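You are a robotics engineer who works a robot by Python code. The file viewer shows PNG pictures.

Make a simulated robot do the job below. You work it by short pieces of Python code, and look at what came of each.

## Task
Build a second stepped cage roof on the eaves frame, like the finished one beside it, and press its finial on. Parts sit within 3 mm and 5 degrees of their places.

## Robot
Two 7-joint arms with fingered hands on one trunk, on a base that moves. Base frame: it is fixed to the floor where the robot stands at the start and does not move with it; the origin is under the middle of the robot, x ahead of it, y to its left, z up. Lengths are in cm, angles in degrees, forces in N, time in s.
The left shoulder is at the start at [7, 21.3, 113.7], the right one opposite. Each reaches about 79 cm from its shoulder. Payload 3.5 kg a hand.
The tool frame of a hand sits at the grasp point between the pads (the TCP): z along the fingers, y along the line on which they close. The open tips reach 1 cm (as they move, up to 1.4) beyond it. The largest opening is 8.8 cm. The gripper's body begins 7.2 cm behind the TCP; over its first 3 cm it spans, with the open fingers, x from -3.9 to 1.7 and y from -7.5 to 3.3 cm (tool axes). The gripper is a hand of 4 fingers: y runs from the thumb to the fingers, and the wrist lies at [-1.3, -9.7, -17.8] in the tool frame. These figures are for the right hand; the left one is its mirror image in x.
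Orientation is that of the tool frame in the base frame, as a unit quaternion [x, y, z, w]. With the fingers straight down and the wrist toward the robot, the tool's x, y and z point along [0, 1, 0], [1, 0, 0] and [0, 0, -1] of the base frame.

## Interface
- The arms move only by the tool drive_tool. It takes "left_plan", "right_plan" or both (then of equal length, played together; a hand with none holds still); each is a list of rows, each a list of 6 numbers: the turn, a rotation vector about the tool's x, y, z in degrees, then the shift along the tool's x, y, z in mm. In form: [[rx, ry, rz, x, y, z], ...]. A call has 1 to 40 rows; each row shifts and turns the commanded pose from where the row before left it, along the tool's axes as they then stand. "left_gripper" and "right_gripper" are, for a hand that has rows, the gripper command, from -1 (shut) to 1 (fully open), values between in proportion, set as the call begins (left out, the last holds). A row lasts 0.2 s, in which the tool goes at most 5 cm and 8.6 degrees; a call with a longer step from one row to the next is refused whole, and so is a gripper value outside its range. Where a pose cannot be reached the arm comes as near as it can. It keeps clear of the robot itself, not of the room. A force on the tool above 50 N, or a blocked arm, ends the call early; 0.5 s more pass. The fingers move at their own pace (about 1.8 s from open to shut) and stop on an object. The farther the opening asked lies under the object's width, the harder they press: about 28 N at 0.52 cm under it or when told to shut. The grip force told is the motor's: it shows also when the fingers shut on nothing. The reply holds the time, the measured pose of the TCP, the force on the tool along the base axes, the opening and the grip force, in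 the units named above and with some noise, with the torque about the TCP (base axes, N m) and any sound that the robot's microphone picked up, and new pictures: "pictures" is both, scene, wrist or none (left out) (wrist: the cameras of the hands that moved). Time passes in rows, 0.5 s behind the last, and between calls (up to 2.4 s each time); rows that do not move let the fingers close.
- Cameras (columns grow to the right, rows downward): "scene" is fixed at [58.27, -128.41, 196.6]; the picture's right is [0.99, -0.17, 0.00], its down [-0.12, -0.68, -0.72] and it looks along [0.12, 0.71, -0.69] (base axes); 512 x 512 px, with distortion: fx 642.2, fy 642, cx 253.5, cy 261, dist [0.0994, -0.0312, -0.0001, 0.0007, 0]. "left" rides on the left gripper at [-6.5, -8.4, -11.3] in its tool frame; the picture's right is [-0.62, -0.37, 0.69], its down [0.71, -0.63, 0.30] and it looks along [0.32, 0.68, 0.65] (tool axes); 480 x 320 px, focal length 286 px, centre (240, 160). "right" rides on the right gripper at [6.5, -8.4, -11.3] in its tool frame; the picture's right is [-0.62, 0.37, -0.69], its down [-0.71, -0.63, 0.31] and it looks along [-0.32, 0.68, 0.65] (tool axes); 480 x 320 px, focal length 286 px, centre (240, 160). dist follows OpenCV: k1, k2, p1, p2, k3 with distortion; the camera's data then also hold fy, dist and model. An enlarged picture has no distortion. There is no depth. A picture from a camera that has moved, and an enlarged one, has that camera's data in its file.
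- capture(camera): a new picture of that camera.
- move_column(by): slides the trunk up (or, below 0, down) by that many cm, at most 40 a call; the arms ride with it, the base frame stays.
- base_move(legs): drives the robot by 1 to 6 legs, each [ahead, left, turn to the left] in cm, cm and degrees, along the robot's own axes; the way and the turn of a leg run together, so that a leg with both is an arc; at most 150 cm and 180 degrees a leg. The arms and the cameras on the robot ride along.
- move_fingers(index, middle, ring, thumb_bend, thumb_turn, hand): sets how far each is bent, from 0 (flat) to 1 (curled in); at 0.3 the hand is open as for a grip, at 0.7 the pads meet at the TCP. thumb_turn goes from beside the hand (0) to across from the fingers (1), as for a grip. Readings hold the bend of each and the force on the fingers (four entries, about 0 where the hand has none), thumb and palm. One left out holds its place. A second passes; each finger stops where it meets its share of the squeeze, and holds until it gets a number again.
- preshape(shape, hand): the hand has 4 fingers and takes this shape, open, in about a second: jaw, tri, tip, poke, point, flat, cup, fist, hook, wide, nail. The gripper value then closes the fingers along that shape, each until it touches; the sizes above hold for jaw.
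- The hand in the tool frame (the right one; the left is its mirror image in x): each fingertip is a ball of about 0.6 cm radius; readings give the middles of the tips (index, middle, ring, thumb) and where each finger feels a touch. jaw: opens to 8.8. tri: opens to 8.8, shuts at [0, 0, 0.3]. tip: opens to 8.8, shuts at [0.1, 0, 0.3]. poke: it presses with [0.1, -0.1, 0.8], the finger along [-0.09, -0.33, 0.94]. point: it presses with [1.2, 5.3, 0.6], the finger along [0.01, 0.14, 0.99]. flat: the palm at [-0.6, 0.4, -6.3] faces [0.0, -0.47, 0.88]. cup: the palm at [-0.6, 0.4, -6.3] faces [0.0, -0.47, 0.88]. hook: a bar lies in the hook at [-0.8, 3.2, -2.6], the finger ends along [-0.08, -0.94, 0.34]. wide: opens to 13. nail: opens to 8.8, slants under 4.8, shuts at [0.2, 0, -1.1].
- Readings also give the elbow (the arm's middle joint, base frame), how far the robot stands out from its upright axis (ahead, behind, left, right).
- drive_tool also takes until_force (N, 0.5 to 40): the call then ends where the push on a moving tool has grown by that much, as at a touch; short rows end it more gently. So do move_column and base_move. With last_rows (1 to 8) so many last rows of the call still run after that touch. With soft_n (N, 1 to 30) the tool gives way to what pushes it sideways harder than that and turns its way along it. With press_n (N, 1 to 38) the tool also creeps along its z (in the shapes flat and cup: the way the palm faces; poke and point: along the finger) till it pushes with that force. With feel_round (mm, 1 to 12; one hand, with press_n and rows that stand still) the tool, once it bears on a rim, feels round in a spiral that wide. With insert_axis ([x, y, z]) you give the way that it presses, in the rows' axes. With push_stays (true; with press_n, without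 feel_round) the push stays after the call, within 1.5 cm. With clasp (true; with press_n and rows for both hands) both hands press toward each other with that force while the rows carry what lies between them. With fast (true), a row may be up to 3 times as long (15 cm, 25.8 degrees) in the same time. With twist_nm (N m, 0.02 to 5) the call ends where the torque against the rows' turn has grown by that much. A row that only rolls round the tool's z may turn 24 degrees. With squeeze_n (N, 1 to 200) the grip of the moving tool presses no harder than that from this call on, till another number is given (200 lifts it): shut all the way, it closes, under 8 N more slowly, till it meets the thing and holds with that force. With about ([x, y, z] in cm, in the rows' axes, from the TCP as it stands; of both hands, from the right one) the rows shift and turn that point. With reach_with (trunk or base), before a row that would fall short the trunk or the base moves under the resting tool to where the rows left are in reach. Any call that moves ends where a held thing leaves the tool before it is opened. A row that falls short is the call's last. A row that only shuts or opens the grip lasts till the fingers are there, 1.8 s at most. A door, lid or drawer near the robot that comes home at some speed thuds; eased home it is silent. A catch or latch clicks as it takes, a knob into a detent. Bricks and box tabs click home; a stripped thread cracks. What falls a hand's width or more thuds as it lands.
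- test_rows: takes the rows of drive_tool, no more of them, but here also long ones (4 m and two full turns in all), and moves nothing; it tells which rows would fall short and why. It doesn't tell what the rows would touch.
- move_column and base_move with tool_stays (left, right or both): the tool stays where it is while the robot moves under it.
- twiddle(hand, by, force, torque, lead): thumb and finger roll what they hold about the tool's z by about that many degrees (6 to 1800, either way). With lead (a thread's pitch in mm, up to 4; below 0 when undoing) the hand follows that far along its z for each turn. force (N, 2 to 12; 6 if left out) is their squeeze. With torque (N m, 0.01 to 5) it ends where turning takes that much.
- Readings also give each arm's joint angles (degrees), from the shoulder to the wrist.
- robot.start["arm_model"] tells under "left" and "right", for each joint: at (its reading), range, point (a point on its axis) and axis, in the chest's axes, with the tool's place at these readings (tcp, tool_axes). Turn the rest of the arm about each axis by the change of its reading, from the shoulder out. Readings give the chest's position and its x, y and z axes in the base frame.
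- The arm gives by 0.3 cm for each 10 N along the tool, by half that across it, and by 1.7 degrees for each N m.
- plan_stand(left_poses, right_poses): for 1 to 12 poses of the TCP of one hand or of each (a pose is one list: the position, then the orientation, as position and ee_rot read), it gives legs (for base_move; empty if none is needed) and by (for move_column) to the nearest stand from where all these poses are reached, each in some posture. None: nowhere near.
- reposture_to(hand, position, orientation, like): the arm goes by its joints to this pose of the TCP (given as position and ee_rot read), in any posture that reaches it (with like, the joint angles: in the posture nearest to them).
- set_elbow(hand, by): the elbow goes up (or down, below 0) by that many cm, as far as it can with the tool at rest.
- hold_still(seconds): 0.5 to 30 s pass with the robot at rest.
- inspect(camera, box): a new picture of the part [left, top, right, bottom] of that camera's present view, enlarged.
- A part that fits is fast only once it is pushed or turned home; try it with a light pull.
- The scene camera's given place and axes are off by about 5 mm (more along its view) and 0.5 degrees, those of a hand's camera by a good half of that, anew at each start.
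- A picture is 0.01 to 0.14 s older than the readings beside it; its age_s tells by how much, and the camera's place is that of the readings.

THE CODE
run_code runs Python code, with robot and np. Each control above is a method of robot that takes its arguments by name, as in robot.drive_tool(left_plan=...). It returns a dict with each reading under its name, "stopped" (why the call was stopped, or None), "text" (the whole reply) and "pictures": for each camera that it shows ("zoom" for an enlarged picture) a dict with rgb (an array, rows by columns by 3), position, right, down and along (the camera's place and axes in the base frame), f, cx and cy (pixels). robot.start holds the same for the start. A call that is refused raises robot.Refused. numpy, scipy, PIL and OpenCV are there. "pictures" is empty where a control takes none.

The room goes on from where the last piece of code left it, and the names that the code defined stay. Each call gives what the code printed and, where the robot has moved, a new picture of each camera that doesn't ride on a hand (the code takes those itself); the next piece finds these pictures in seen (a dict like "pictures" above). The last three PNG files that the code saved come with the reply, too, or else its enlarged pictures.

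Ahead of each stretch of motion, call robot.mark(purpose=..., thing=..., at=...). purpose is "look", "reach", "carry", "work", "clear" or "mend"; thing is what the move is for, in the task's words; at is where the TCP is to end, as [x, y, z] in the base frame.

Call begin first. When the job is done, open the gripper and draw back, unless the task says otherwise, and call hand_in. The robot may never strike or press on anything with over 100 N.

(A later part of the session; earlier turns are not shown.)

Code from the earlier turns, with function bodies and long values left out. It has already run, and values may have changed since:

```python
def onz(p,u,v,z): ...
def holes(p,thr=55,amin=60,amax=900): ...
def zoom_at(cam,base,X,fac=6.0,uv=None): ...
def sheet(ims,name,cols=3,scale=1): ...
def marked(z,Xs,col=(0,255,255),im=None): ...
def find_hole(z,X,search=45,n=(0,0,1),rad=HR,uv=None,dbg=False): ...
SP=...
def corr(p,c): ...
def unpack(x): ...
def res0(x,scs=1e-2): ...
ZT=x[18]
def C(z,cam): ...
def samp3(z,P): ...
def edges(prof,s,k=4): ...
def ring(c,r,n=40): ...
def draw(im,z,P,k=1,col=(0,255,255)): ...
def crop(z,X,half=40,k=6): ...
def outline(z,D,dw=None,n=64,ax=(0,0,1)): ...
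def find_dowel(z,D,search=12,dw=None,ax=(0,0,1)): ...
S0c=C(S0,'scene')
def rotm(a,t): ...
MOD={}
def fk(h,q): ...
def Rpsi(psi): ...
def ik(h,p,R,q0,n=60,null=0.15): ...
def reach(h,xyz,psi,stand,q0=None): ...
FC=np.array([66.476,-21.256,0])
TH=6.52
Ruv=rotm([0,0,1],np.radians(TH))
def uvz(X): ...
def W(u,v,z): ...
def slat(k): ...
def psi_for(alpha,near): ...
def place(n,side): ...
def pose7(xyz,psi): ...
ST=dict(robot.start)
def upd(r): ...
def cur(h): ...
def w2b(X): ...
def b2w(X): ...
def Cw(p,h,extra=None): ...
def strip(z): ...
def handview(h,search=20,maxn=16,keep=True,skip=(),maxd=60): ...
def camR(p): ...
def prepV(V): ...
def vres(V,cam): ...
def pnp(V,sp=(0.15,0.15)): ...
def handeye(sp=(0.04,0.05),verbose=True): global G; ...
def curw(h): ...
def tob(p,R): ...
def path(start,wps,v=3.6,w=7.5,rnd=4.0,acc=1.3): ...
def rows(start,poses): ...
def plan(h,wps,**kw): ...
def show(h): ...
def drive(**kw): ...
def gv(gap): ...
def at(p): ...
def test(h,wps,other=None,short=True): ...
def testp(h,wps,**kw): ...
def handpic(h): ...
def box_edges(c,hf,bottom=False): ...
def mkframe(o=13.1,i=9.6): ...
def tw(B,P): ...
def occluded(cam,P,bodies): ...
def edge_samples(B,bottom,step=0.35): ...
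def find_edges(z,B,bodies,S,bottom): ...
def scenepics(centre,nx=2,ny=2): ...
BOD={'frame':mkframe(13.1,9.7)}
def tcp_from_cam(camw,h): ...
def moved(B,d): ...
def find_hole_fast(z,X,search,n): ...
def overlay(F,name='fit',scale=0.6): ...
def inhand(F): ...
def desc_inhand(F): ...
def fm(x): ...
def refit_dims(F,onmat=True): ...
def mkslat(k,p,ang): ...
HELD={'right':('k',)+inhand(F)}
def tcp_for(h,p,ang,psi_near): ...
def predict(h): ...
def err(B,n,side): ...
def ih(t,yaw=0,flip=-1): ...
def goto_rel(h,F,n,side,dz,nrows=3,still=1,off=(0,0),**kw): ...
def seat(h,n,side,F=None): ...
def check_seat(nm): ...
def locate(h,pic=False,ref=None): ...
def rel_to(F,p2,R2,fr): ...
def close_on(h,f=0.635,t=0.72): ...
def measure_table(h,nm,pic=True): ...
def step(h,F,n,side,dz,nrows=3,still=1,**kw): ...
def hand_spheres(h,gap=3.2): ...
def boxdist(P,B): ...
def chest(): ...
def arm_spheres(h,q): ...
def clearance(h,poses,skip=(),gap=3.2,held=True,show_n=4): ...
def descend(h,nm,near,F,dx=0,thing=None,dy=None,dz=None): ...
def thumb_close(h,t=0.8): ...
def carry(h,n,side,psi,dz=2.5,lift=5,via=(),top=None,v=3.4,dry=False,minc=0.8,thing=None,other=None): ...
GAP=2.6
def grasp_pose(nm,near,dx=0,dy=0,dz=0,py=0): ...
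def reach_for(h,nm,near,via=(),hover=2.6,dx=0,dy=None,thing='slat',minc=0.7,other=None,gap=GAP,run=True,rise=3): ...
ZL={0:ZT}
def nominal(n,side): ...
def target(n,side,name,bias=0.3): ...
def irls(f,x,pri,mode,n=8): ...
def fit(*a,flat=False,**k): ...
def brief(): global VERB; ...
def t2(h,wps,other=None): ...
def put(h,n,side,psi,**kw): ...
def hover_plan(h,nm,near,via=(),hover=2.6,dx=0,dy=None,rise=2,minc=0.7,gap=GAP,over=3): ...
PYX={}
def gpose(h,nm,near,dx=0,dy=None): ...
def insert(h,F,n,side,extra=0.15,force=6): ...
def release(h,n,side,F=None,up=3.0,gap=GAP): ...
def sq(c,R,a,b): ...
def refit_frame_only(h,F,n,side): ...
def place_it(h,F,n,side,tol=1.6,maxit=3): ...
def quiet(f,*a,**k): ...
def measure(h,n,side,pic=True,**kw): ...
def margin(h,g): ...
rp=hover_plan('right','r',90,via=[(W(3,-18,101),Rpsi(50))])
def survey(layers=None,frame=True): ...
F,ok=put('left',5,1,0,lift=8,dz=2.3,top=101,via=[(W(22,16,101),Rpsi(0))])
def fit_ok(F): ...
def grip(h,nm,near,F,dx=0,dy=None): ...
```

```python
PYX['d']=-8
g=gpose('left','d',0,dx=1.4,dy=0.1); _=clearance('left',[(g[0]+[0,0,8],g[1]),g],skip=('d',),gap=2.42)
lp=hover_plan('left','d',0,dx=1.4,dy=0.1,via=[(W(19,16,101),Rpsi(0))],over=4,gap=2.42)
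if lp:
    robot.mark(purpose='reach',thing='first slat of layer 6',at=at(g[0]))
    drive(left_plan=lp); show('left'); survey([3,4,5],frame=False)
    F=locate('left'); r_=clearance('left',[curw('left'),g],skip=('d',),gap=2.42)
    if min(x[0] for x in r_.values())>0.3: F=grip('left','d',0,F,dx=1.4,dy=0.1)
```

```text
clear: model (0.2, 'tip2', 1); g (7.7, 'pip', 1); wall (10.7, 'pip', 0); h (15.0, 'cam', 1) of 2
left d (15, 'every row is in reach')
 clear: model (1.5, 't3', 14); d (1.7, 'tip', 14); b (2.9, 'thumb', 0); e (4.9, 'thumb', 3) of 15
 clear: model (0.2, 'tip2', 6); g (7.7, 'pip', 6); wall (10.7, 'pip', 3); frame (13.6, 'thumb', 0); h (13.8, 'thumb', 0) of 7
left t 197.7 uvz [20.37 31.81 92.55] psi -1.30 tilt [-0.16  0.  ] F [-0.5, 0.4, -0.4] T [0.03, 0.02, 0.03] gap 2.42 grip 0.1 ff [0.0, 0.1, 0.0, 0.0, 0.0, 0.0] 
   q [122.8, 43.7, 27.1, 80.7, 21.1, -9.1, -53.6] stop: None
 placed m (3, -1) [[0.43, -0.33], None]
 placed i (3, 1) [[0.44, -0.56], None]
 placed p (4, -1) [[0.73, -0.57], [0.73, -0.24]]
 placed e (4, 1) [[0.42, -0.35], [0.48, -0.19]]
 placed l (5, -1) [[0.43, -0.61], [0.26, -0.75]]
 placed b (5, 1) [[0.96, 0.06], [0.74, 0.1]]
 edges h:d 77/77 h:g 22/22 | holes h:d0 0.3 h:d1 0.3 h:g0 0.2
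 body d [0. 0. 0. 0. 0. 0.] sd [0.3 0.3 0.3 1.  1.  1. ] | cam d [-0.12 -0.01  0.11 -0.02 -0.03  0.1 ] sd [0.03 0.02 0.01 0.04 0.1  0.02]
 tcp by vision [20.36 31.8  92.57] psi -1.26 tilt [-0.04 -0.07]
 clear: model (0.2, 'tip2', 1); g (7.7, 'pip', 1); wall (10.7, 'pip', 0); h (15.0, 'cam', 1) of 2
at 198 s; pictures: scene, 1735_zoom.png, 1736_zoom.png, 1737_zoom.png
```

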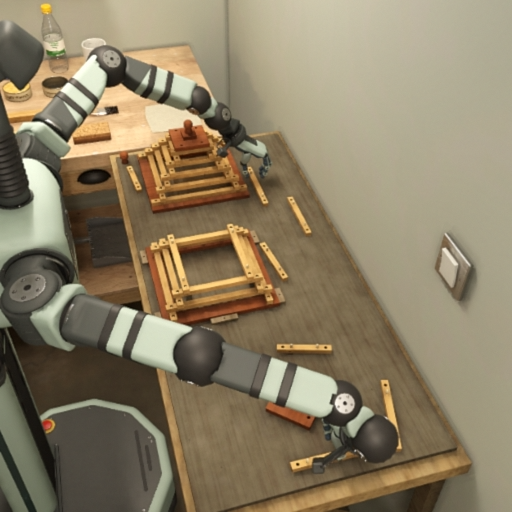

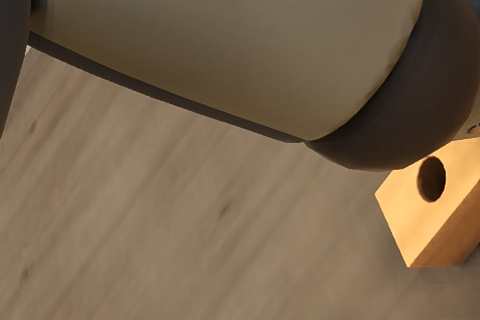

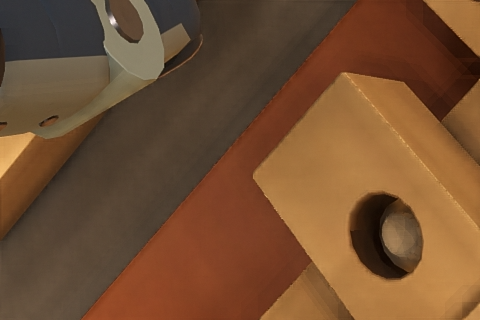

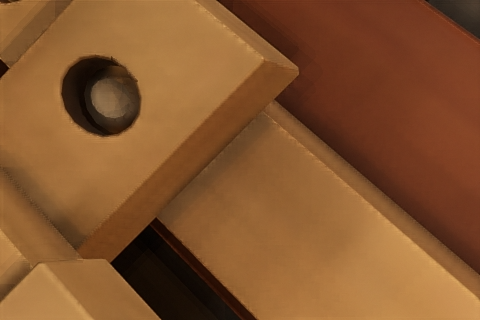

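```python
F=grip('left','d',0,F,dx=1.4,dy=0.2)
```

```text
left t 198.7 uvz [20.42 31.47 90.26] psi -1.30 tilt [0. 0.] F [1.2, 0.9, -0.3] T [0.01, -0.02, 0.01] gap 2.42 grip 0.1 ff [0.0, 0.0, 0.0, 0.1, 0.0, 0.0] 
   q [119.0, 43.1, 27.4, 79.7, 18.5, -7.4, -53.3] stop: None
 edges h:d 79/79 h:g 17/17 | holes h:d0 0.4 h:d1 0.5 h:g0 0.3
 body d [0. 0. 0. 0. 0. 0.] sd [0.3 0.3 0.3 1.  1.  1. ] | cam d [ 0.02  0.03  0.06 -0.07 -0.04  0.05] sd [0.03 0.01 0.01 0.04 0.09 0.01]
 tcp by vision [20.53 31.48 90.16] psi -1.29 tilt [-0.05 -0.09]
left t 200.7 uvz [20.41 31.47 90.27] psi -1.30 tilt [-0.16  0.  ] F [-0.1, -0.1, 0.4] T [0.04, -0.02, 0.04] gap 1.16 grip 8.5 ff [4.2, 0.9, 1.0, 0.0, 6.1, 0.1] 
   q [119.0, 43.1, 27.4, 79.7, 18.6, -7.4, -53.3] stop: None
  trim 0.0 [[-0.52, 1.11, 0.3], [0.94, 1.09, 0.29], [2.25, 0.85, -0.05], [-0.05, -1.07, 0.24]] [0.65, 0.66, 0.68, 0.65, 1.0]
 edges h:g 17/17 h:d 107/108 s:d 57/58 s:d 56/58 | holes h:g0 0.2 h:d0 1.5 h:d1 0.7 s:d1 0.1 s:d1 0.2
 body d [ 0.02 -0.01  0.1   0.61  0.99 -1.29] sd [0.009 0.01  0.025 0.174 0.178 0.072] | cam d [-0.06  0.04 -0.03  0.   -0.14 -0.15] sd [0.03 0.04 0.03 0.1  0.11 0.08]
 in hand: pos [-1.26  0.02 -0.23] yaw -6.74 pitch -0.67 roll 0.76
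at 201 s; pictures: scene, fit.png
```

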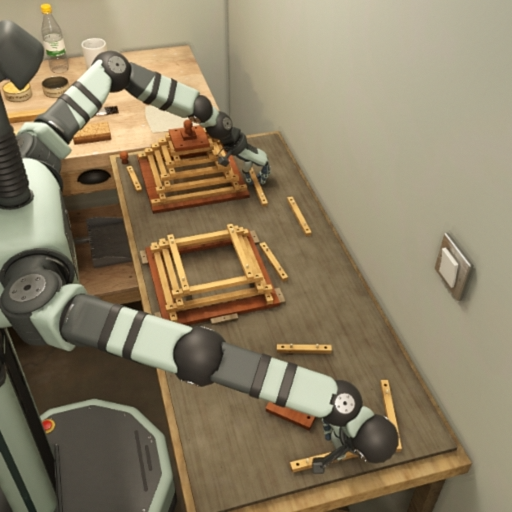

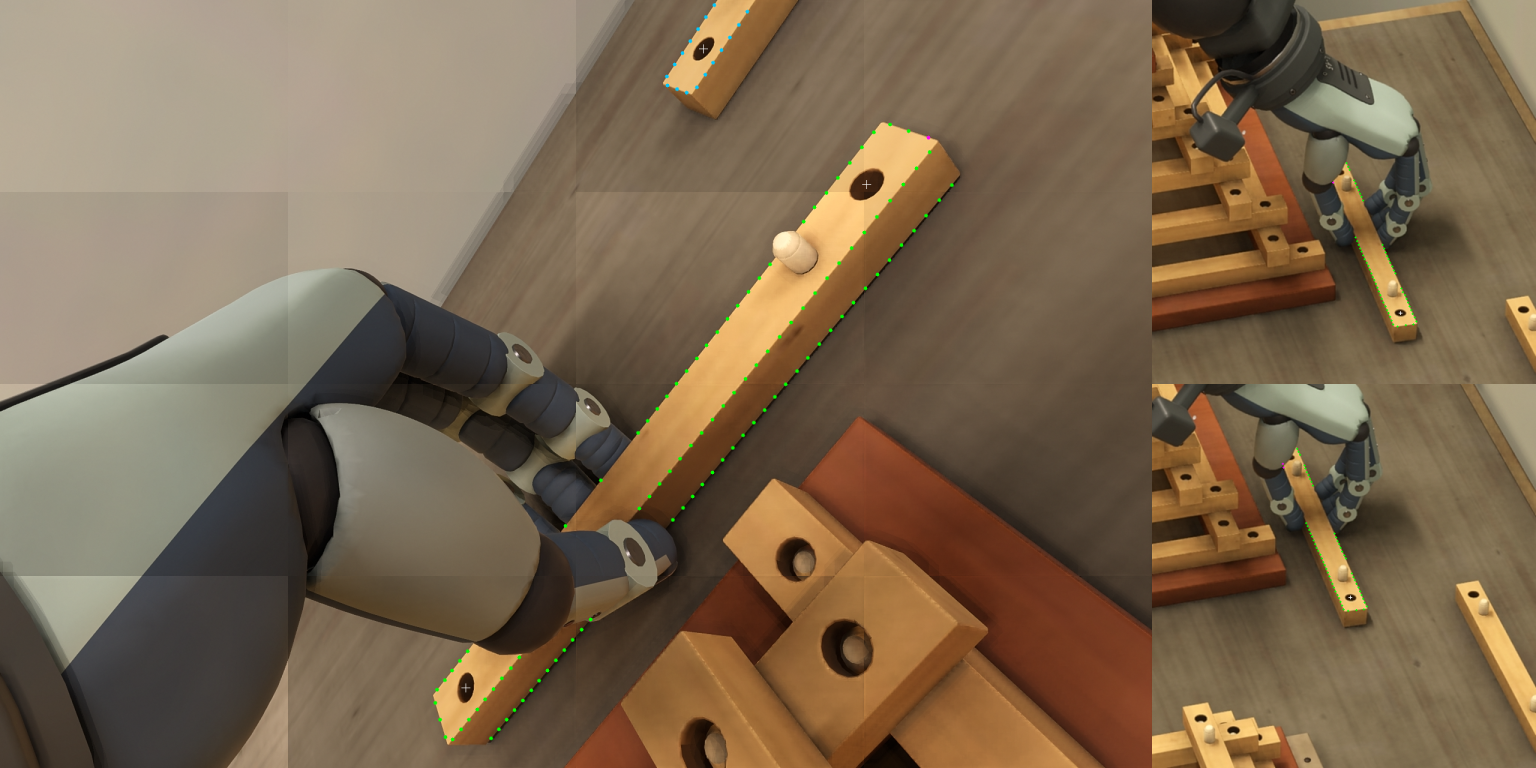

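```python
F,ok=put('left',6,1,-88,lift=9,dz=2.3,top=102,via=[(W(14,15,102.5),Rpsi(-35))])
```

```text
(20, 'every row is in reach')
 clear: b (1.2, 'load', 17); l (1.2, 'load', 17); model (1.8, 't3', 0); model (2.6, 'load', 0) of 18
left t 205.6 uvz [ 1.43  6.14 99.6 ] psi -90.18 tilt [-0.46 -0.8 ] F [0.8, 0.3, -0.4] T [0.01, -0.02, 0.0] gap 1.17 grip 8.2 ff [4.0, 1.2, 1.4, 0.0, 6.4, 0.1] 
   q [137.0, 34.3, 34.0, 111.3, 10.9, -39.2, -96.4] stop: None
   [[-0.52, 1.11, 0.3], [0.94, 1.11, 0.24], [2.25, 0.85, -0.05], [0.0, -1.2, 0.19]] [0.65, 0.66, 0.68, 0.65, 1.0]
 edges h:frame 100/100 h:k 34/34 h:c 10/10 h:f 73/74 h:m 12/28 h:p 67/67 h:e 90/90 h:b 14/15 h:l 92/92 h:j 12/12 h:o 76/76 h:d 102/106 s:d 46/47 s:d 49/49 | holes h:p0 0.3 h:e0 0.4 h:b1 0.8 h:l0 0.2 h:l1 0.7 h:o0 0.2 h:o1 0.4 h:d0 0.8 h:d1 0.5 s:d0 0.1 s:d1 0.1
 body d [-0.19  0.04  0.01  0.45 -0.08 -1.29] sd [0.003 0.002 0.003 0.157 0.028 0.021] | cam d [ 0.04 -0.07  0.01 -0.01 -0.02  0.08] sd [0.01 0.   0.   0.01 0.01 0.01]
 in hand: pos [-1.23 -0.04 -0.25] yaw -5.49 pitch -0.91 roll 1.25
 hole errors mm (u,v,z): -end [-0.46  2.4  22.41] +end [-0.49 -1.16 23.03] roll -0.38
 move [-0.42 -0.18 -1.41  0.7   0.02 10.25]
left t 206.6 uvz [ 1.34  6.1  98.59] psi -88.69 tilt [-0.33 -1.26] F [-0.4, 0.3, -0.5] T [-0.02, 0.01, 0.03] gap 1.02 grip 7.6 ff [4.1, 0.9, 1.2, 0.0, 6.0, 0.0] 
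   q [135.8, 34.8, 33.5, 112.1, 10.3, -36.4, -96.3] stop: None
   [[-0.52, 1.11, 0.3], [0.86, 1.01, 0.21], [2.34, 0.77, 0.07], [-0.1, -1.22, 0.26]] [0.65, 0.67, 0.69, 0.66, 1.0]
 edges h:frame 94/94 h:k 42/42 h:c 10/10 h:f 74/74 h:m 7/20 h:p 69/69 h:e 87/87 h:b 11/11 h:l 94/95 h:j 12/12 h:o 68/68 h:d 109/109 s:d 48/50 s:d 49/49 | holes h:p0 0.4 h:e0 0.3 h:b1 1.0 h:l1 1.0 h:o0 0.1 h:o1 0.4 h:d0 0.8 h:d1 0.4 s:d0 0.1 s:d1 0.1
 body d [-0.14  0.02 -0.15 -2.25 -0.82  1.65] sd [0.003 0.002 0.003 0.153 0.032 0.021] | cam d [ 0.11 -0.02 -0.13  0.04  0.    0.07] sd [0.   0.   0.   0.01 0.01 0.01]
 in hand: pos [-1.25 -0.04 -0.2 ] yaw -7.12 pitch -1.44 roll -0.99
 hole errors mm (u,v,z): -end [-0.25 -2.68 10.02] +end [-0.36  1.81 12.38] roll 2.39
 worst 2.69 mm, grip drift 2.89 deg
 move [ 2.29 -1.23  1.73  0.45  0.32 -1.03]
left t 207.4 uvz [ 1.41  6.14 98.54] psi -90.43 tilt [-1.83  1.04] F [-0.4, -0.3, -0.6] T [0.0, 0.0, 0.03] gap 1.02 grip 8.4 ff [4.0, 0.9, 1.4, 0.1, 6.2, 0.0] 
   q [135.8, 32.2, 33.6, 110.2, 11.4, -39.3, -96.2] stop: None
   [[-0.52, 1.11, 0.3], [0.86, 1.01, 0.21], [2.34, 0.77, 0.07], [0.01, -1.15, 0.25]] [0.65, 0.67, 0.69, 0.66, 1.0]
 edges h:frame 96/96 h:k 42/42 h:c 10/10 h:f 77/77 h:m 12/26 h:p 68/68 h:e 88/88 h:b 11/11 h:l 92/92 h:j 18/18 h:o 70/70 h:d 109/110 s:d 48/49 s:d 49/50 | holes h:p0 0.3 h:e0 0.2 h:b1 1.3 h:l0 0.4 h:l1 1.0 h:o0 0.1 h:o1 0.3 h:d0 0.5 h:d1 0.5 s:d0 0.0 s:d1 0.0
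 body d [-0.15 -0.    0.02 -0.08 -0.06 -0.01] sd [0.003 0.002 0.003 0.153 0.03  0.02 ] | cam d [ 0.05  0.05 -0.06 -0.05  0.04  0.  ] sd [0.   0.   0.   0.01 0.01 0.01]
 in hand: pos [-1.25 -0.04 -0.2 ] yaw -7.16 pitch -1.51 roll -1.12
 hole errors mm (u,v,z): -end [-0.11  0.58 12.54] +end [-0.11  0.57 12.05] roll 0.02
 worst 0.59 mm, grip drift 0.16 deg
left t 209.4 uvz [ 1.32  6.14 97.38] psi -90.55 tilt [-1.71  1.04] F [0.5, 0.0, 0.6] T [0.0, 0.01, 0.01] gap 1.08 grip 8.1 ff [4.2, 0.8, 1.5, 0.0, 6.4, 0.1] 
   q [134.2, 31.8, 33.1, 110.4, 10.7, -37.7, -97.0] stop: None
 edges h:frame 96/96 h:k 42/42 h:c 10/10 h:f 76/76 h:m 10/24 h:p 67/67 h:e 87/87 h:l 53/81 h:j 30/30 h:o 66/66 h:d 103/107 s:d 47/49 s:d 49/49 | holes h:p0 0.2 h:e0 0.9 h:d0 1.0 h:d1 0.5 s:d0 0.2 s:d1 0.4 h:b1 7.7 h:l1 8.5
 body d [-0.11 -0.03 -0.05 -0.31 -0.1  -0.11] sd [0.003 0.002 0.003 0.157 0.031 0.021] | cam d [ 0.05 -0.02 -0.08  0.01 -0.06  0.14] sd [0.01 0.   0.   0.01 0.01 0.01]
 in hand: pos [-1.26 -0.05 -0.23] yaw -7.00 pitch -1.70 roll -1.44
 hole errors mm (u,v,z): -end [-0.6   0.15  0.02] +end [-0.6   0.06  0.01] roll 0.41
 SEATED
at 209 s; pictures: scene, fit.png
```

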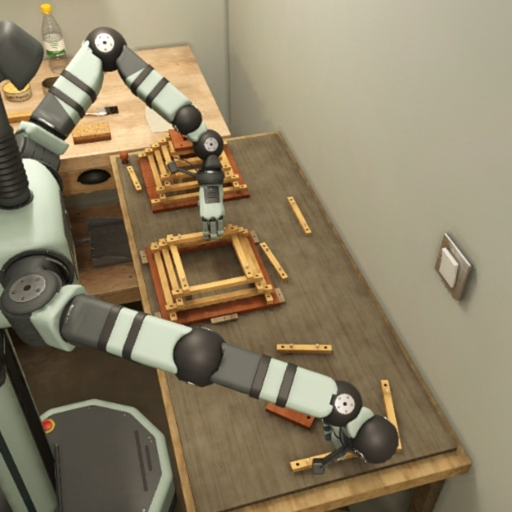

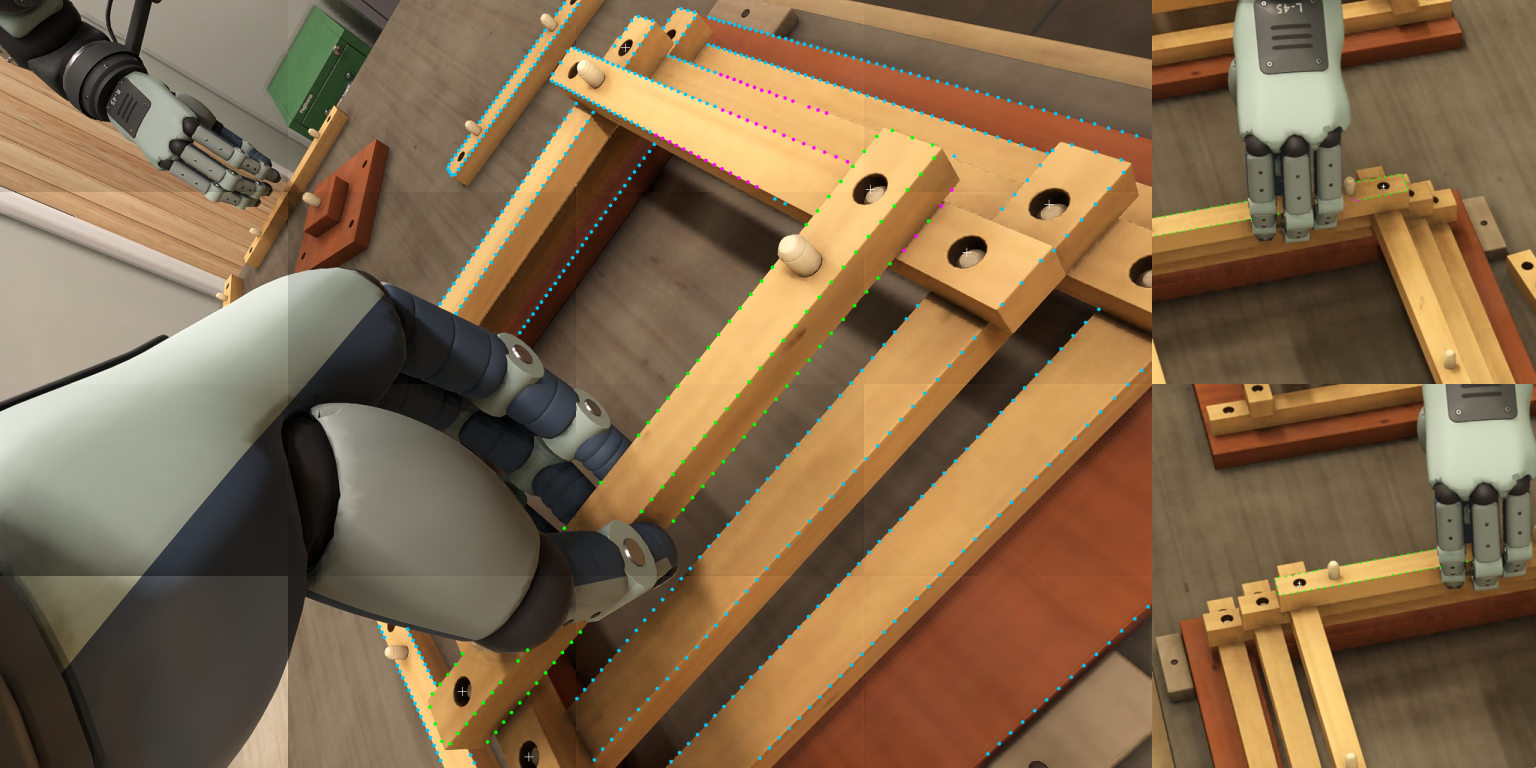

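```python
release('left',6,1,F)
lp=hover_plan('left','g',0,via=[(W(16,12,102),Rpsi(-40))])
if lp:
    robot.mark(purpose='reach',thing='slat of layer 7',at=at(gpose('left','g',0)[0]))
    drive(left_plan=lp); show('left'); survey([4,5,6],frame=False)
    F=locate('right')
    robot.mark(purpose='reach',thing='second slat of layer 6',at=at(gpose('right','r',90)[0]))
    F=grip('right','r',90,F)
```

```text
left t 211.9 uvz [  1.29   6.2  100.34] psi -90.43 tilt [-1.6   1.03] F [0.4, 0.2, -0.1] T [0.01, -0.03, 0.04] gap 2.46 grip 0.1 ff [0.1, 0.1, 0.0, 0.0, 0.1, 0.0] 
   q [138.3, 32.5, 33.9, 110.3, 11.7, -41.3, -94.8] stop: None
left g (17, 'every row is in reach')
 clear: g (1.7, 'tip', 15); d (2.6, 'tip', 3); b (3.8, 'tip', 3); wall (3.9, 'pip', 15) of 16
 clear: wall (3.9, 'pip', 6); e (7.9, 'cam', 6); d (8.2, 'cam', 6); i (8.7, 'cam', 6); b (8.8, 'cam', 6) of 7
left t 215.4 uvz [27.11 15.07 92.71] psi -1.30 tilt [ 0.08 -0.08] F [-0.1, -0.3, 0.1] T [0.03, -0.02, -0.02] gap 2.46 grip 0.0 ff [0.1, 0.0, 0.0, 0.0, 0.1, 0.0] 
   q [112.5, 18.3, 36.4, 66.4, 26.7, -9.0, -37.0] stop: None
 placed p (4, -1) [[0.67, -0.53], [0.66, -0.26]]
 placed e (4, 1) [[-0.52, -0.15], None]
 placed l (5, -1) [[0.38, -0.19], None]
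 placed b (5, 1) [[0.56, 0.08], None]
 placed d (6, 1) [[-0.31, 0.14], [-0.37, 0.39]]
 edges h:r 68/68 h:q 22/22 h:n 66/66 | holes h:n0 0.1 h:n1 0.2 h:r0 0.2
 body d [0. 0. 0. 0. 0. 0.] sd [0.3 0.3 0.3 1.  1.  1. ] | cam d [ 0.05 -0.55  0.26  0.05  0.12  0.06] sd [0.02 0.01 0.01 0.02 0.04 0.02]
 tcp by vision [ 11.2  -50.52  92.92] psi 93.67 tilt [-0.11  0.23]
right t 217.4 uvz [ 11.41 -51.2   90.33] psi 94.06 tilt [ 0.   -0.11] F [0.1, -0.1, 0.3] T [0.02, -0.02, 0.02] gap 2.65 grip 0.1 ff [0.0, 0.0, 0.0, 0.0, 0.1, 0.0] 
   q [94.9, 41.1, 27.1, 22.5, 21.1, -92.5, -142.0] stop: None
 edges h:r 70/70 h:q 23/23 h:n 66/66 | holes h:n0 0.2 h:n1 0.1 h:r0 0.3 h:r1 0.1
 body d [0. 0. 0. 0. 0. 0.] sd [0.3 0.3 0.3 1.  1.  1. ] | cam d [-0.02 -0.54  0.07  0.09  0.04  0.04] sd [0.01 0.01 0.01 0.02 0.02 0.01]
 tcp by vision [ 11.34 -50.83  90.28] psi 94.10 tilt [ 0.03 -0.2 ]
right t 219.6 uvz [ 11.42 -51.21  90.34] psi 94.06 tilt [ 0.12 -0.11] F [0.2, -0.4, -0.7] T [0.01, 0.02, 0.01] gap 1.07 grip 8.1 ff [4.5, 1.2, 1.2, 0.1, 6.8, 0.0] 
   q [94.9, 41.0, 27.1, 22.5, 21.1, -92.5, -142.0] stop: None
  trim 0.0 [[0.52, 1.06, 0.4], [-1.02, 1.02, 0.19], [-2.33, 0.75, 0.07], [0.13, -1.28, 0.25]] [0.66, 0.67, 0.68, 0.64, 1.0]
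 edges h:q 24/24 h:n 66/66 h:r 93/93 s:r 43/43 s:r 11/11 | holes h:n0 0.1 h:n1 0.2 h:r0 0.4 h:r1 0.3 s:r0 0.0
 body d [-0.03  0.03 -0.04 -0.35 -0.49 -7.04] sd [0.008 0.013 0.021 0.155 0.125 0.07 ] | cam d [-0.01 -0.5   0.08  0.    0.07  0.06] sd [0.02 0.02 0.02 0.03 0.04 0.03]
 in hand: pos [ 0.02 -0.37 -0.07] yaw 5.45 pitch 0.45 roll 0.20
at 220 s; pictures: scene, fit.png
```

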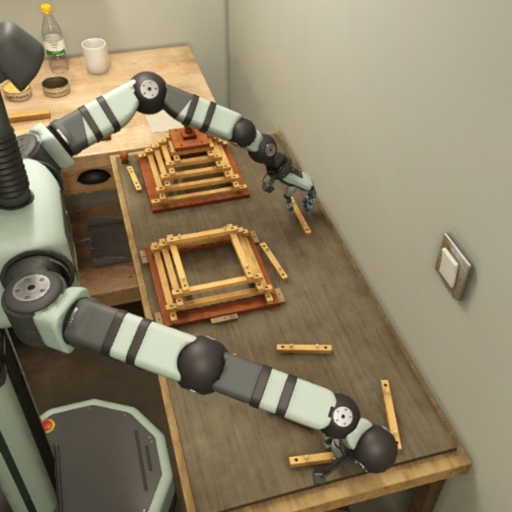

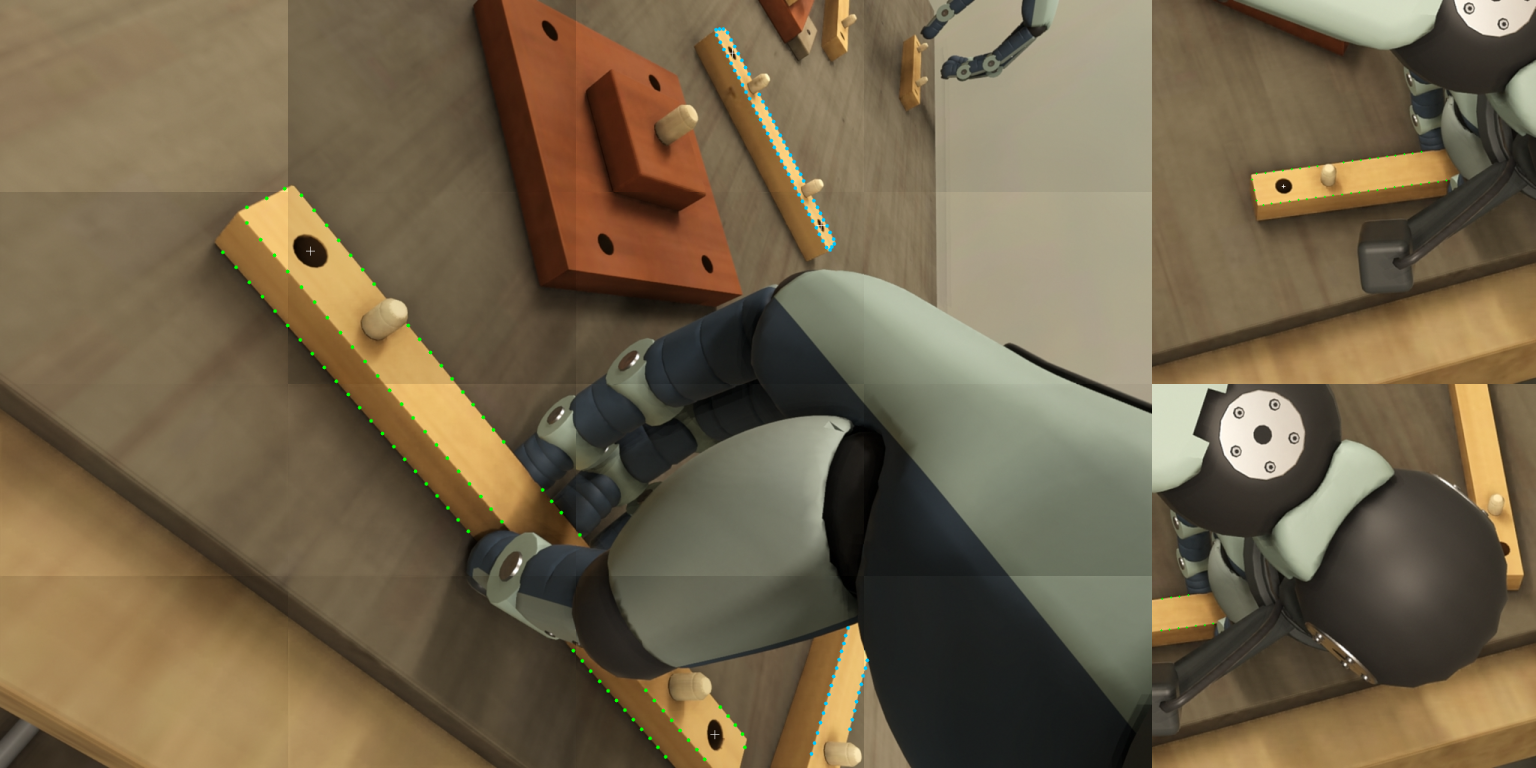

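```python
def carry(h,n,side,psi,dz=2.5,lift=5,via=(),top=None,v=3.4,dry=False,minc=0.8,thing=None,other=None,off=(0,0,0)):
    nm=HELD[h][0]; tp,ta=target(n,side,nm); hp_,hR=tcp_for(h,tp+[0,0,dz]+Ruv@np.array(off,float),ta,psi); p0,R0_=curw(h)
    zt_=hp_[2]+2.5 if top is None else top
    wps=[(p0+[0,0,lift],R0_)]+list(via)+[(np.array([hp_[0],hp_[1],zt_]),hR),(hp_,hR)]
    t=testp(h,wps+[(hp_-[0,0,dz+0.2],hR)],v=v); print(t)
    ps=path((p0,R0_),wps,v=v); res=clearance(h,ps[1:],gap=1.2)
    bad=[(k,x) for k,x in res.items() if x[0]<minc and x[2]>0]
    if dry or 'every row' not in t[1] or bad: print('not run',bad); return None
    robot.mark(purpose='carry',thing=thing or 'slat of layer %d'%n,at=at(hp_-[0,0,dz]))
    kw={h+'_plan':rows((p0,R0_),ps)+[[0.]*6]}
    if other: kw.update(other)
    r=drive(**kw); show(h); print('  ',ST[h+'_fingertips'],ST[h+'_bend']); return r
F,ok=put('right',6,-1,100,lift=8,dz=2.3,top=102,off=(0,-0.33,0))
```

```text
(20, 'every row is in reach')
 clear: l (1.2, 'load', 18); b (1.2, 'load', 18); p (2.6, 'load', 18); q (3.0, 'load', 0) of 19
right t 224.9 uvz [ 0.34 -6.49 99.53] psi 101.75 tilt [-0.8  -0.08] F [-0.7, 0.1, -0.5] T [0.01, 0.0, 0.01] gap 0.98 grip 7.9 ff [4.2, 1.7, 1.3, 0.0, 7.2, 0.0] 
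   q [120.9, 32.7, 62.9, 111.3, 32.0, -28.1, -92.0] stop: None
   [[0.52, 1.06, 0.4], [-0.86, 0.98, 0.28], [-2.3, 0.85, -0.07], [0.05, -1.22, 0.18]] [0.66, 0.67, 0.69, 0.64, 1.0]
 edges h:frame 66/74 h:k 50/50 h:c 65/65 h:f 10/10 h:m 9/48 h:p 82/86 h:e 10/10 h:b 7/7 h:l 35/65 h:d 59/59 h:j 2/2 h:r 90/90 s:r 4/4 s:r 25/25 | holes h:e0 1.1 h:d0 0.4 h:r0 0.1 h:r1 0.4 s:r1 0.2 h:p0 0.3 h:l0 0.6
 body d [-0.19  0.51  0.01  0.12 -2.39  0.91] sd [0.005 0.007 0.011 0.161 0.114 0.081] | cam d [ 0.09 -0.52  0.23  0.06  0.03  0.08] sd [0.01 0.   0.   0.01 0.02 0.01]
 in hand: pos [-0.01 -0.38 -0.05] yaw 4.56 pitch 2.75 roll 0.42
 hole errors mm (u,v,z): -end [ 2.35 -1.07 17.73] +end [ 2.25  0.48 22.86] roll -0.32
 move [-0.5   2.01  0.6   1.65  0.39  7.79]
right t 225.8 uvz [ 0.13 -6.22 98.73] psi 101.28 tilt [-2.54  0.09] F [-0.1, -0.1, 0.0] T [-0.02, 0.0, -0.02] gap 0.98 grip 8.2 ff [4.2, 1.8, 1.3, 0.0, 7.3, 0.0] 
   q [119.4, 32.5, 62.7, 110.5, 31.3, -28.7, -91.6] stop: None
   [[0.52, 1.06, 0.4], [-0.86, 0.98, 0.28], [-2.3, 0.85, -0.07], [0.05, -1.22, 0.18]] [0.66, 0.67, 0.69, 0.64, 1.0]
 edges h:frame 67/78 h:k 48/48 h:c 61/61 h:f 10/10 h:m 9/42 h:p 80/84 h:e 10/10 h:b 5/5 h:l 27/64 h:d 58/58 h:j 5/5 h:r 93/93 s:r 1/1 s:r 22/22 | holes h:d0 0.5 h:r0 0.2 h:r1 0.5 s:r1 0.1 h:p0 0.2 h:l0 0.9
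 body d [-0.17  0.4   0.1  -0.04 -0.04  0.05] sd [0.006 0.007 0.011 0.158 0.113 0.081] | cam d [ 0.19 -0.46  0.3   0.02  0.18  0.09] sd [0.01 0.   0.   0.01 0.02 0.01]
 in hand: pos [-0.01 -0.37 -0.04] yaw 4.65 pitch 2.88 roll 0.43
 hole errors mm (u,v,z): -end [ 0.25  1.04 12.71] +end [ 0.24  1.47 13.38] roll 0.14
 worst 1.49 mm, grip drift 0.16 deg
right t 227.8 uvz [ 0.03 -6.38 97.41] psi 101.28 tilt [-2.55  0.2 ] F [-0.4, 0.0, 2.1] T [0.02, 0.03, -0.01] gap 0.98 grip 7.7 ff [4.5, 1.7, 0.9, 0.0, 6.9, 0.1] 
   q [118.0, 32.5, 61.5, 110.9, 30.4, -27.0, -92.7] stop: None
 edges h:frame 72/77 h:k 44/44 h:c 64/64 h:f 10/10 h:m 10/47 h:p 73/85 h:e 10/10 h:b 2/2 h:l 5/58 h:d 58/58 h:j 15/15 h:r 89/89 s:r 21/21 | holes h:d0 0.4 h:r0 0.2 h:r1 0.5 s:r1 0.1 h:m0 1.1 h:p0 1.5 h:l0 6.9
 body d [-0.15  0.44  0.06  0.29 -0.18 -0.03] sd [0.006 0.007 0.011 0.164 0.114 0.085] | cam d [ 0.16 -0.41  0.28 -0.    0.17  0.04] sd [0.01 0.   0.   0.01 0.02 0.01]
 in hand: pos [-0.01 -0.37 -0.07] yaw 4.87 pitch 3.18 roll 0.08
 hole errors mm (u,v,z): -end [-0.25  0.22 -1.39] +end [-0.25  0.2   0.07] roll 0.57
 SEATED
at 228 s; pictures: scene, fit.png
```

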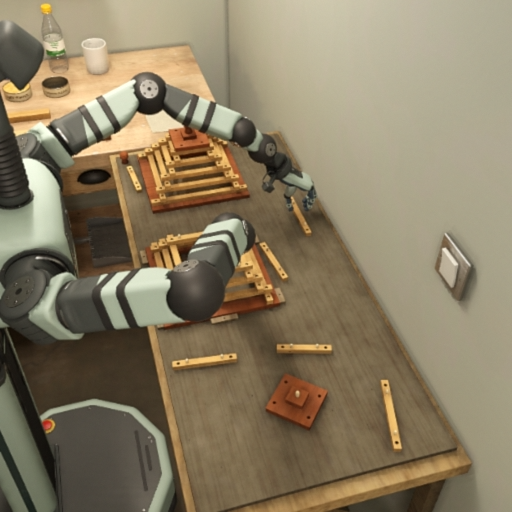

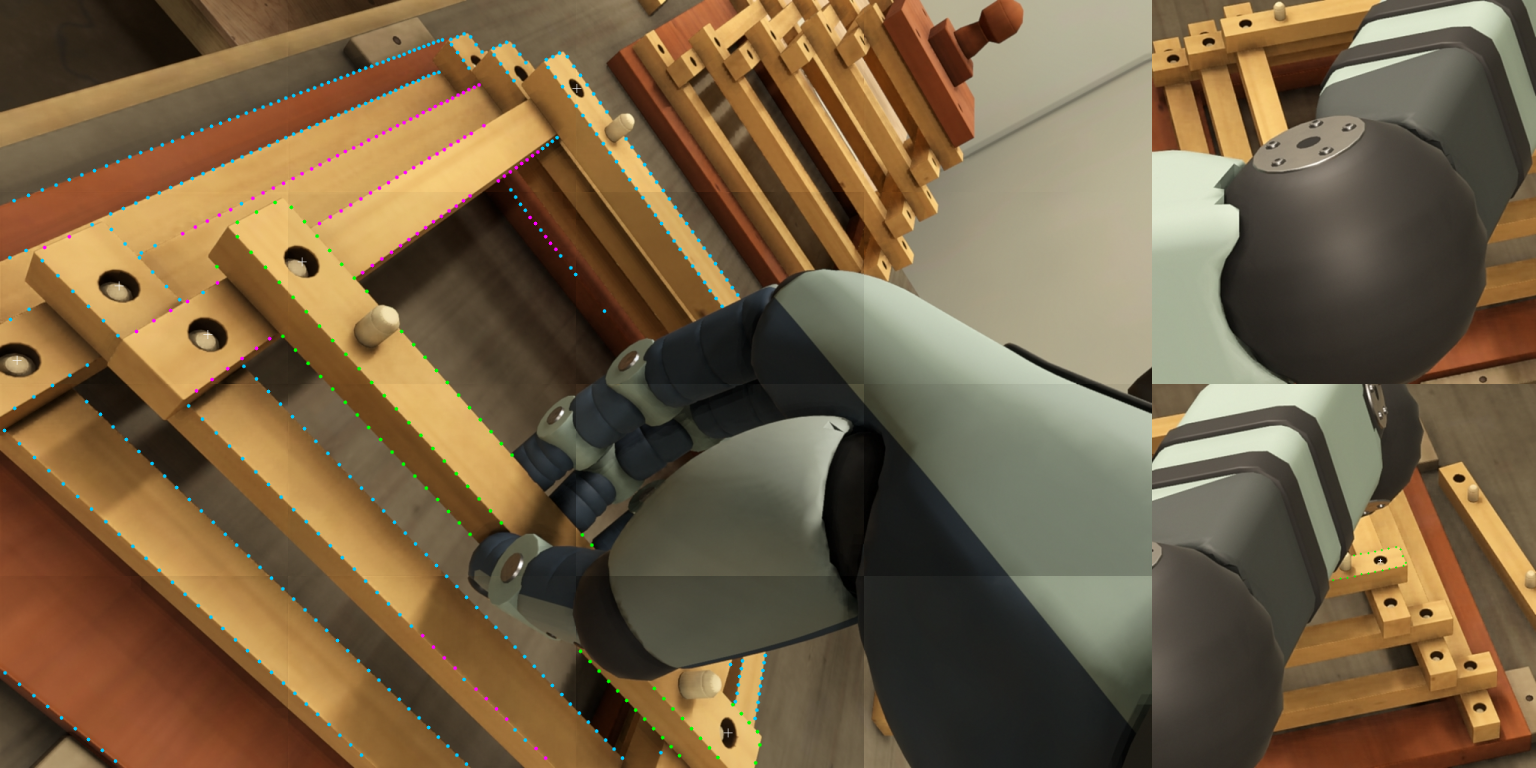

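```python
_survey=survey
def survey(layers=None,frame=True):
    _survey(layers,frame)
    # ends whose holes are hidden follow their neighbours above and below
    P=[B for k,B in BOD.items() if 'placed' in B and (k in SP or k=='frame')]
    for B in P:
        n=B['placed'][0]
        if n%2==0: continue
        Hc=tw(B,B['holes']); i=int(np.argmax(uvz(Hc)[:,1])); X=Hc[i]
        if not occluded(S0c['position'],X+[0,0,.03]+0.3*np.array([[0,0,0],[1,0,0],[-1,0,0],[0,1,0],[0,-1,0]]),[b for b in BOD.values() if b is not B]).any(): continue
        D=tw(B,B['dowels'])[i]; offs=[]
        for O in P:
            if O['placed'][0]==n-1: offs+=[d-X for d in tw(O,O['dowels']) if np.linalg.norm((d-X)[:2])<0.6]
            if O['placed'][0]==n+1: offs+=[d-D for d in tw(O,O['holes']) if np.linalg.norm((d-D)[:2])<0.6]
        if offs:
            Hc[i]=X+Ruv[:,0]*(np.mean(offs,0)@Ruv[:,0]); B2=mkslat(B['name'],Hc.mean(0),np.degrees(np.arctan2(*(Hc[1]-Hc[0])[1::-1]))); B2['placed']=B['placed']; BOD[B['name']]=B2
release('right',6,-1,F)
rp=hover_plan('right','q',0,via=[(W(12,-22,102),Rpsi(55))])
if rp:
    robot.mark(purpose='reach',thing='slat of layer 7',at=at(gpose('right','q',0)[0]))
    drive(right_plan=rp); show('right'); survey()
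    F=locate('left')
    robot.mark(purpose='reach',thing='first slat of layer 7',at=at(gpose('left','g',0)[0]))
    F=grip('left','g',0,F)
```

```text
right t 230.3 uvz [ -0.06  -6.35 100.37] psi 101.28 tilt [-2.54  0.09] F [0.1, -0.7, -0.3] T [0.01, -0.03, 0.01] gap 2.37 grip 0.1 ff [0.0, 0.0, 0.0, 0.0, 0.0, 0.1] 
   q [121.7, 32.9, 63.0, 110.7, 31.6, -30.7, -90.3] stop: None
right q (19, 'every row is in reach')
 clear: q (1.8, 'thumb', 17); r (2.8, 'tip', 0); b (4.7, 'tip', 2); p (5.0, 'thumb', 0) of 18
 clear: wall (6.3, 'pip', 6); cap (7.6, 'thumb', 0); n (10.2, 'tip', 0); cap (10.2, 'cam', 6); n (12.7, 'cam', 6) of 7
right t 235.0 uvz [ 24.96 -46.    93.06] psi -2.60 tilt [-0.24 -0.08] F [0.3, 0.9, 0.4] T [-0.02, -0.02, 0.01] gap 2.37 grip 0.1 ff [0.0, 0.0, 0.0, 0.0, 0.1, 0.0] 
   q [108.4, 43.0, 48.8, 57.9, 38.7, -7.8, -56.4] stop: None
 frame [-0.13  0.02] mm -0.02 deg
 placed k (1, -1) [None, None]
 placed h (1, 1) [[-0.19, -0.26], None]
 placed c (2, -1) [[0.12, -0.01], [0.1, -0.3]]
 placed f (2, 1) [[-0.14, 0.02], None]
 placed m (3, -1) [[0.16, -0.35], None]
 placed i (3, 1) [[0.38, -0.52], None]
 placed p (4, -1) [[0.15, -0.57], [0.15, -0.21]]
 placed e (4, 1) [[-0.52, -0.38], None]
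 placed l (5, -1) [[-0.13, -0.88], None]
 placed b (5, 1) [[-0.17, 0.04], None]
 placed r (6, -1) [[-0.24, -1.03], [-0.24, -0.19]]
 placed d (6, 1) [[-0.54, -0.59], [-0.61, 0.19]]
 edges h:g 65/65 | holes h:g0 0.2 h:g1 0.3
 body d [0. 0. 0. 0. 0. 0.] sd [0.3 0.3 0.3 1.  1.  1. ] | cam d [ 0.   -0.08 -0.02  0.01  0.02  0.08] sd [0.06 0.05 0.02 0.14 0.17 0.05]
 tcp by vision [27.28 15.12 92.63] psi -1.43 tilt [ 0.18 -0.1 ]
left t 236.7 uvz [27.17 15.26 90.37] psi -1.46 tilt [ 0.16 -0.  ] F [0.7, -0.4, -0.6] T [-0.03, -0.01, 0.02] gap 2.46 grip 0.0 ff [0.1, 0.0, 0.0, 0.0, 0.0, 0.0] 
   q [109.4, 18.7, 37.5, 65.4, 26.0, -7.1, -38.3] stop: None
 edges h:g 66/66 | holes h:g0 0.3 h:g1 0.4
 body d [0. 0. 0. 0. 0. 0.] sd [0.3 0.3 0.3 1.  1.  1. ] | cam d [ 0.01  0.07  0.03  0.12 -0.01  0.03] sd [0.05 0.04 0.02 0.13 0.17 0.04]
 tcp by vision [27.24 15.2  90.41] psi -1.42 tilt [ 0.11 -0.05]
left t 237.9 uvz [27.22 15.19 90.28] psi -1.46 tilt [ 0.16 -0.  ] F [0.4, 0.4, 1.3] T [-0.01, -0.03, 0.03] gap 1.21 grip 7.5 ff [4.2, 0.6, 1.2, 0.0, 6.1, 0.0] 
   q [109.1, 18.7, 37.4, 65.2, 25.9, -7.0, -38.3] stop: None
  trim 1.9 [[-0.49, 1.04, 0.26], [0.9, 1.05, 0.33], [2.31, 0.9, 0.03], [0.01, -1.14, 0.2]] [0.65, 0.66, 0.68, 0.64, 1.0]
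 edges h:g 88/89 s:g 45/45 s:g 44/44 | holes h:g0 1.0 h:g1 0.5 s:g1 0.1 s:g1 0.1
 body d [-0.17  0.06  0.05  0.36  0.66 -1.02] sd [0.024 0.084 0.073 0.204 0.215 0.105] | cam d [-0.06  0.07 -0.05 -0.04  0.   -0.09] sd [0.04 0.07 0.09 0.13 0.14 0.09]
 in hand: pos [-0.09 -0.11 -0.18] yaw -7.12 pitch -0.31 roll 0.81
at 238 s; pictures: scene, fit.png
```

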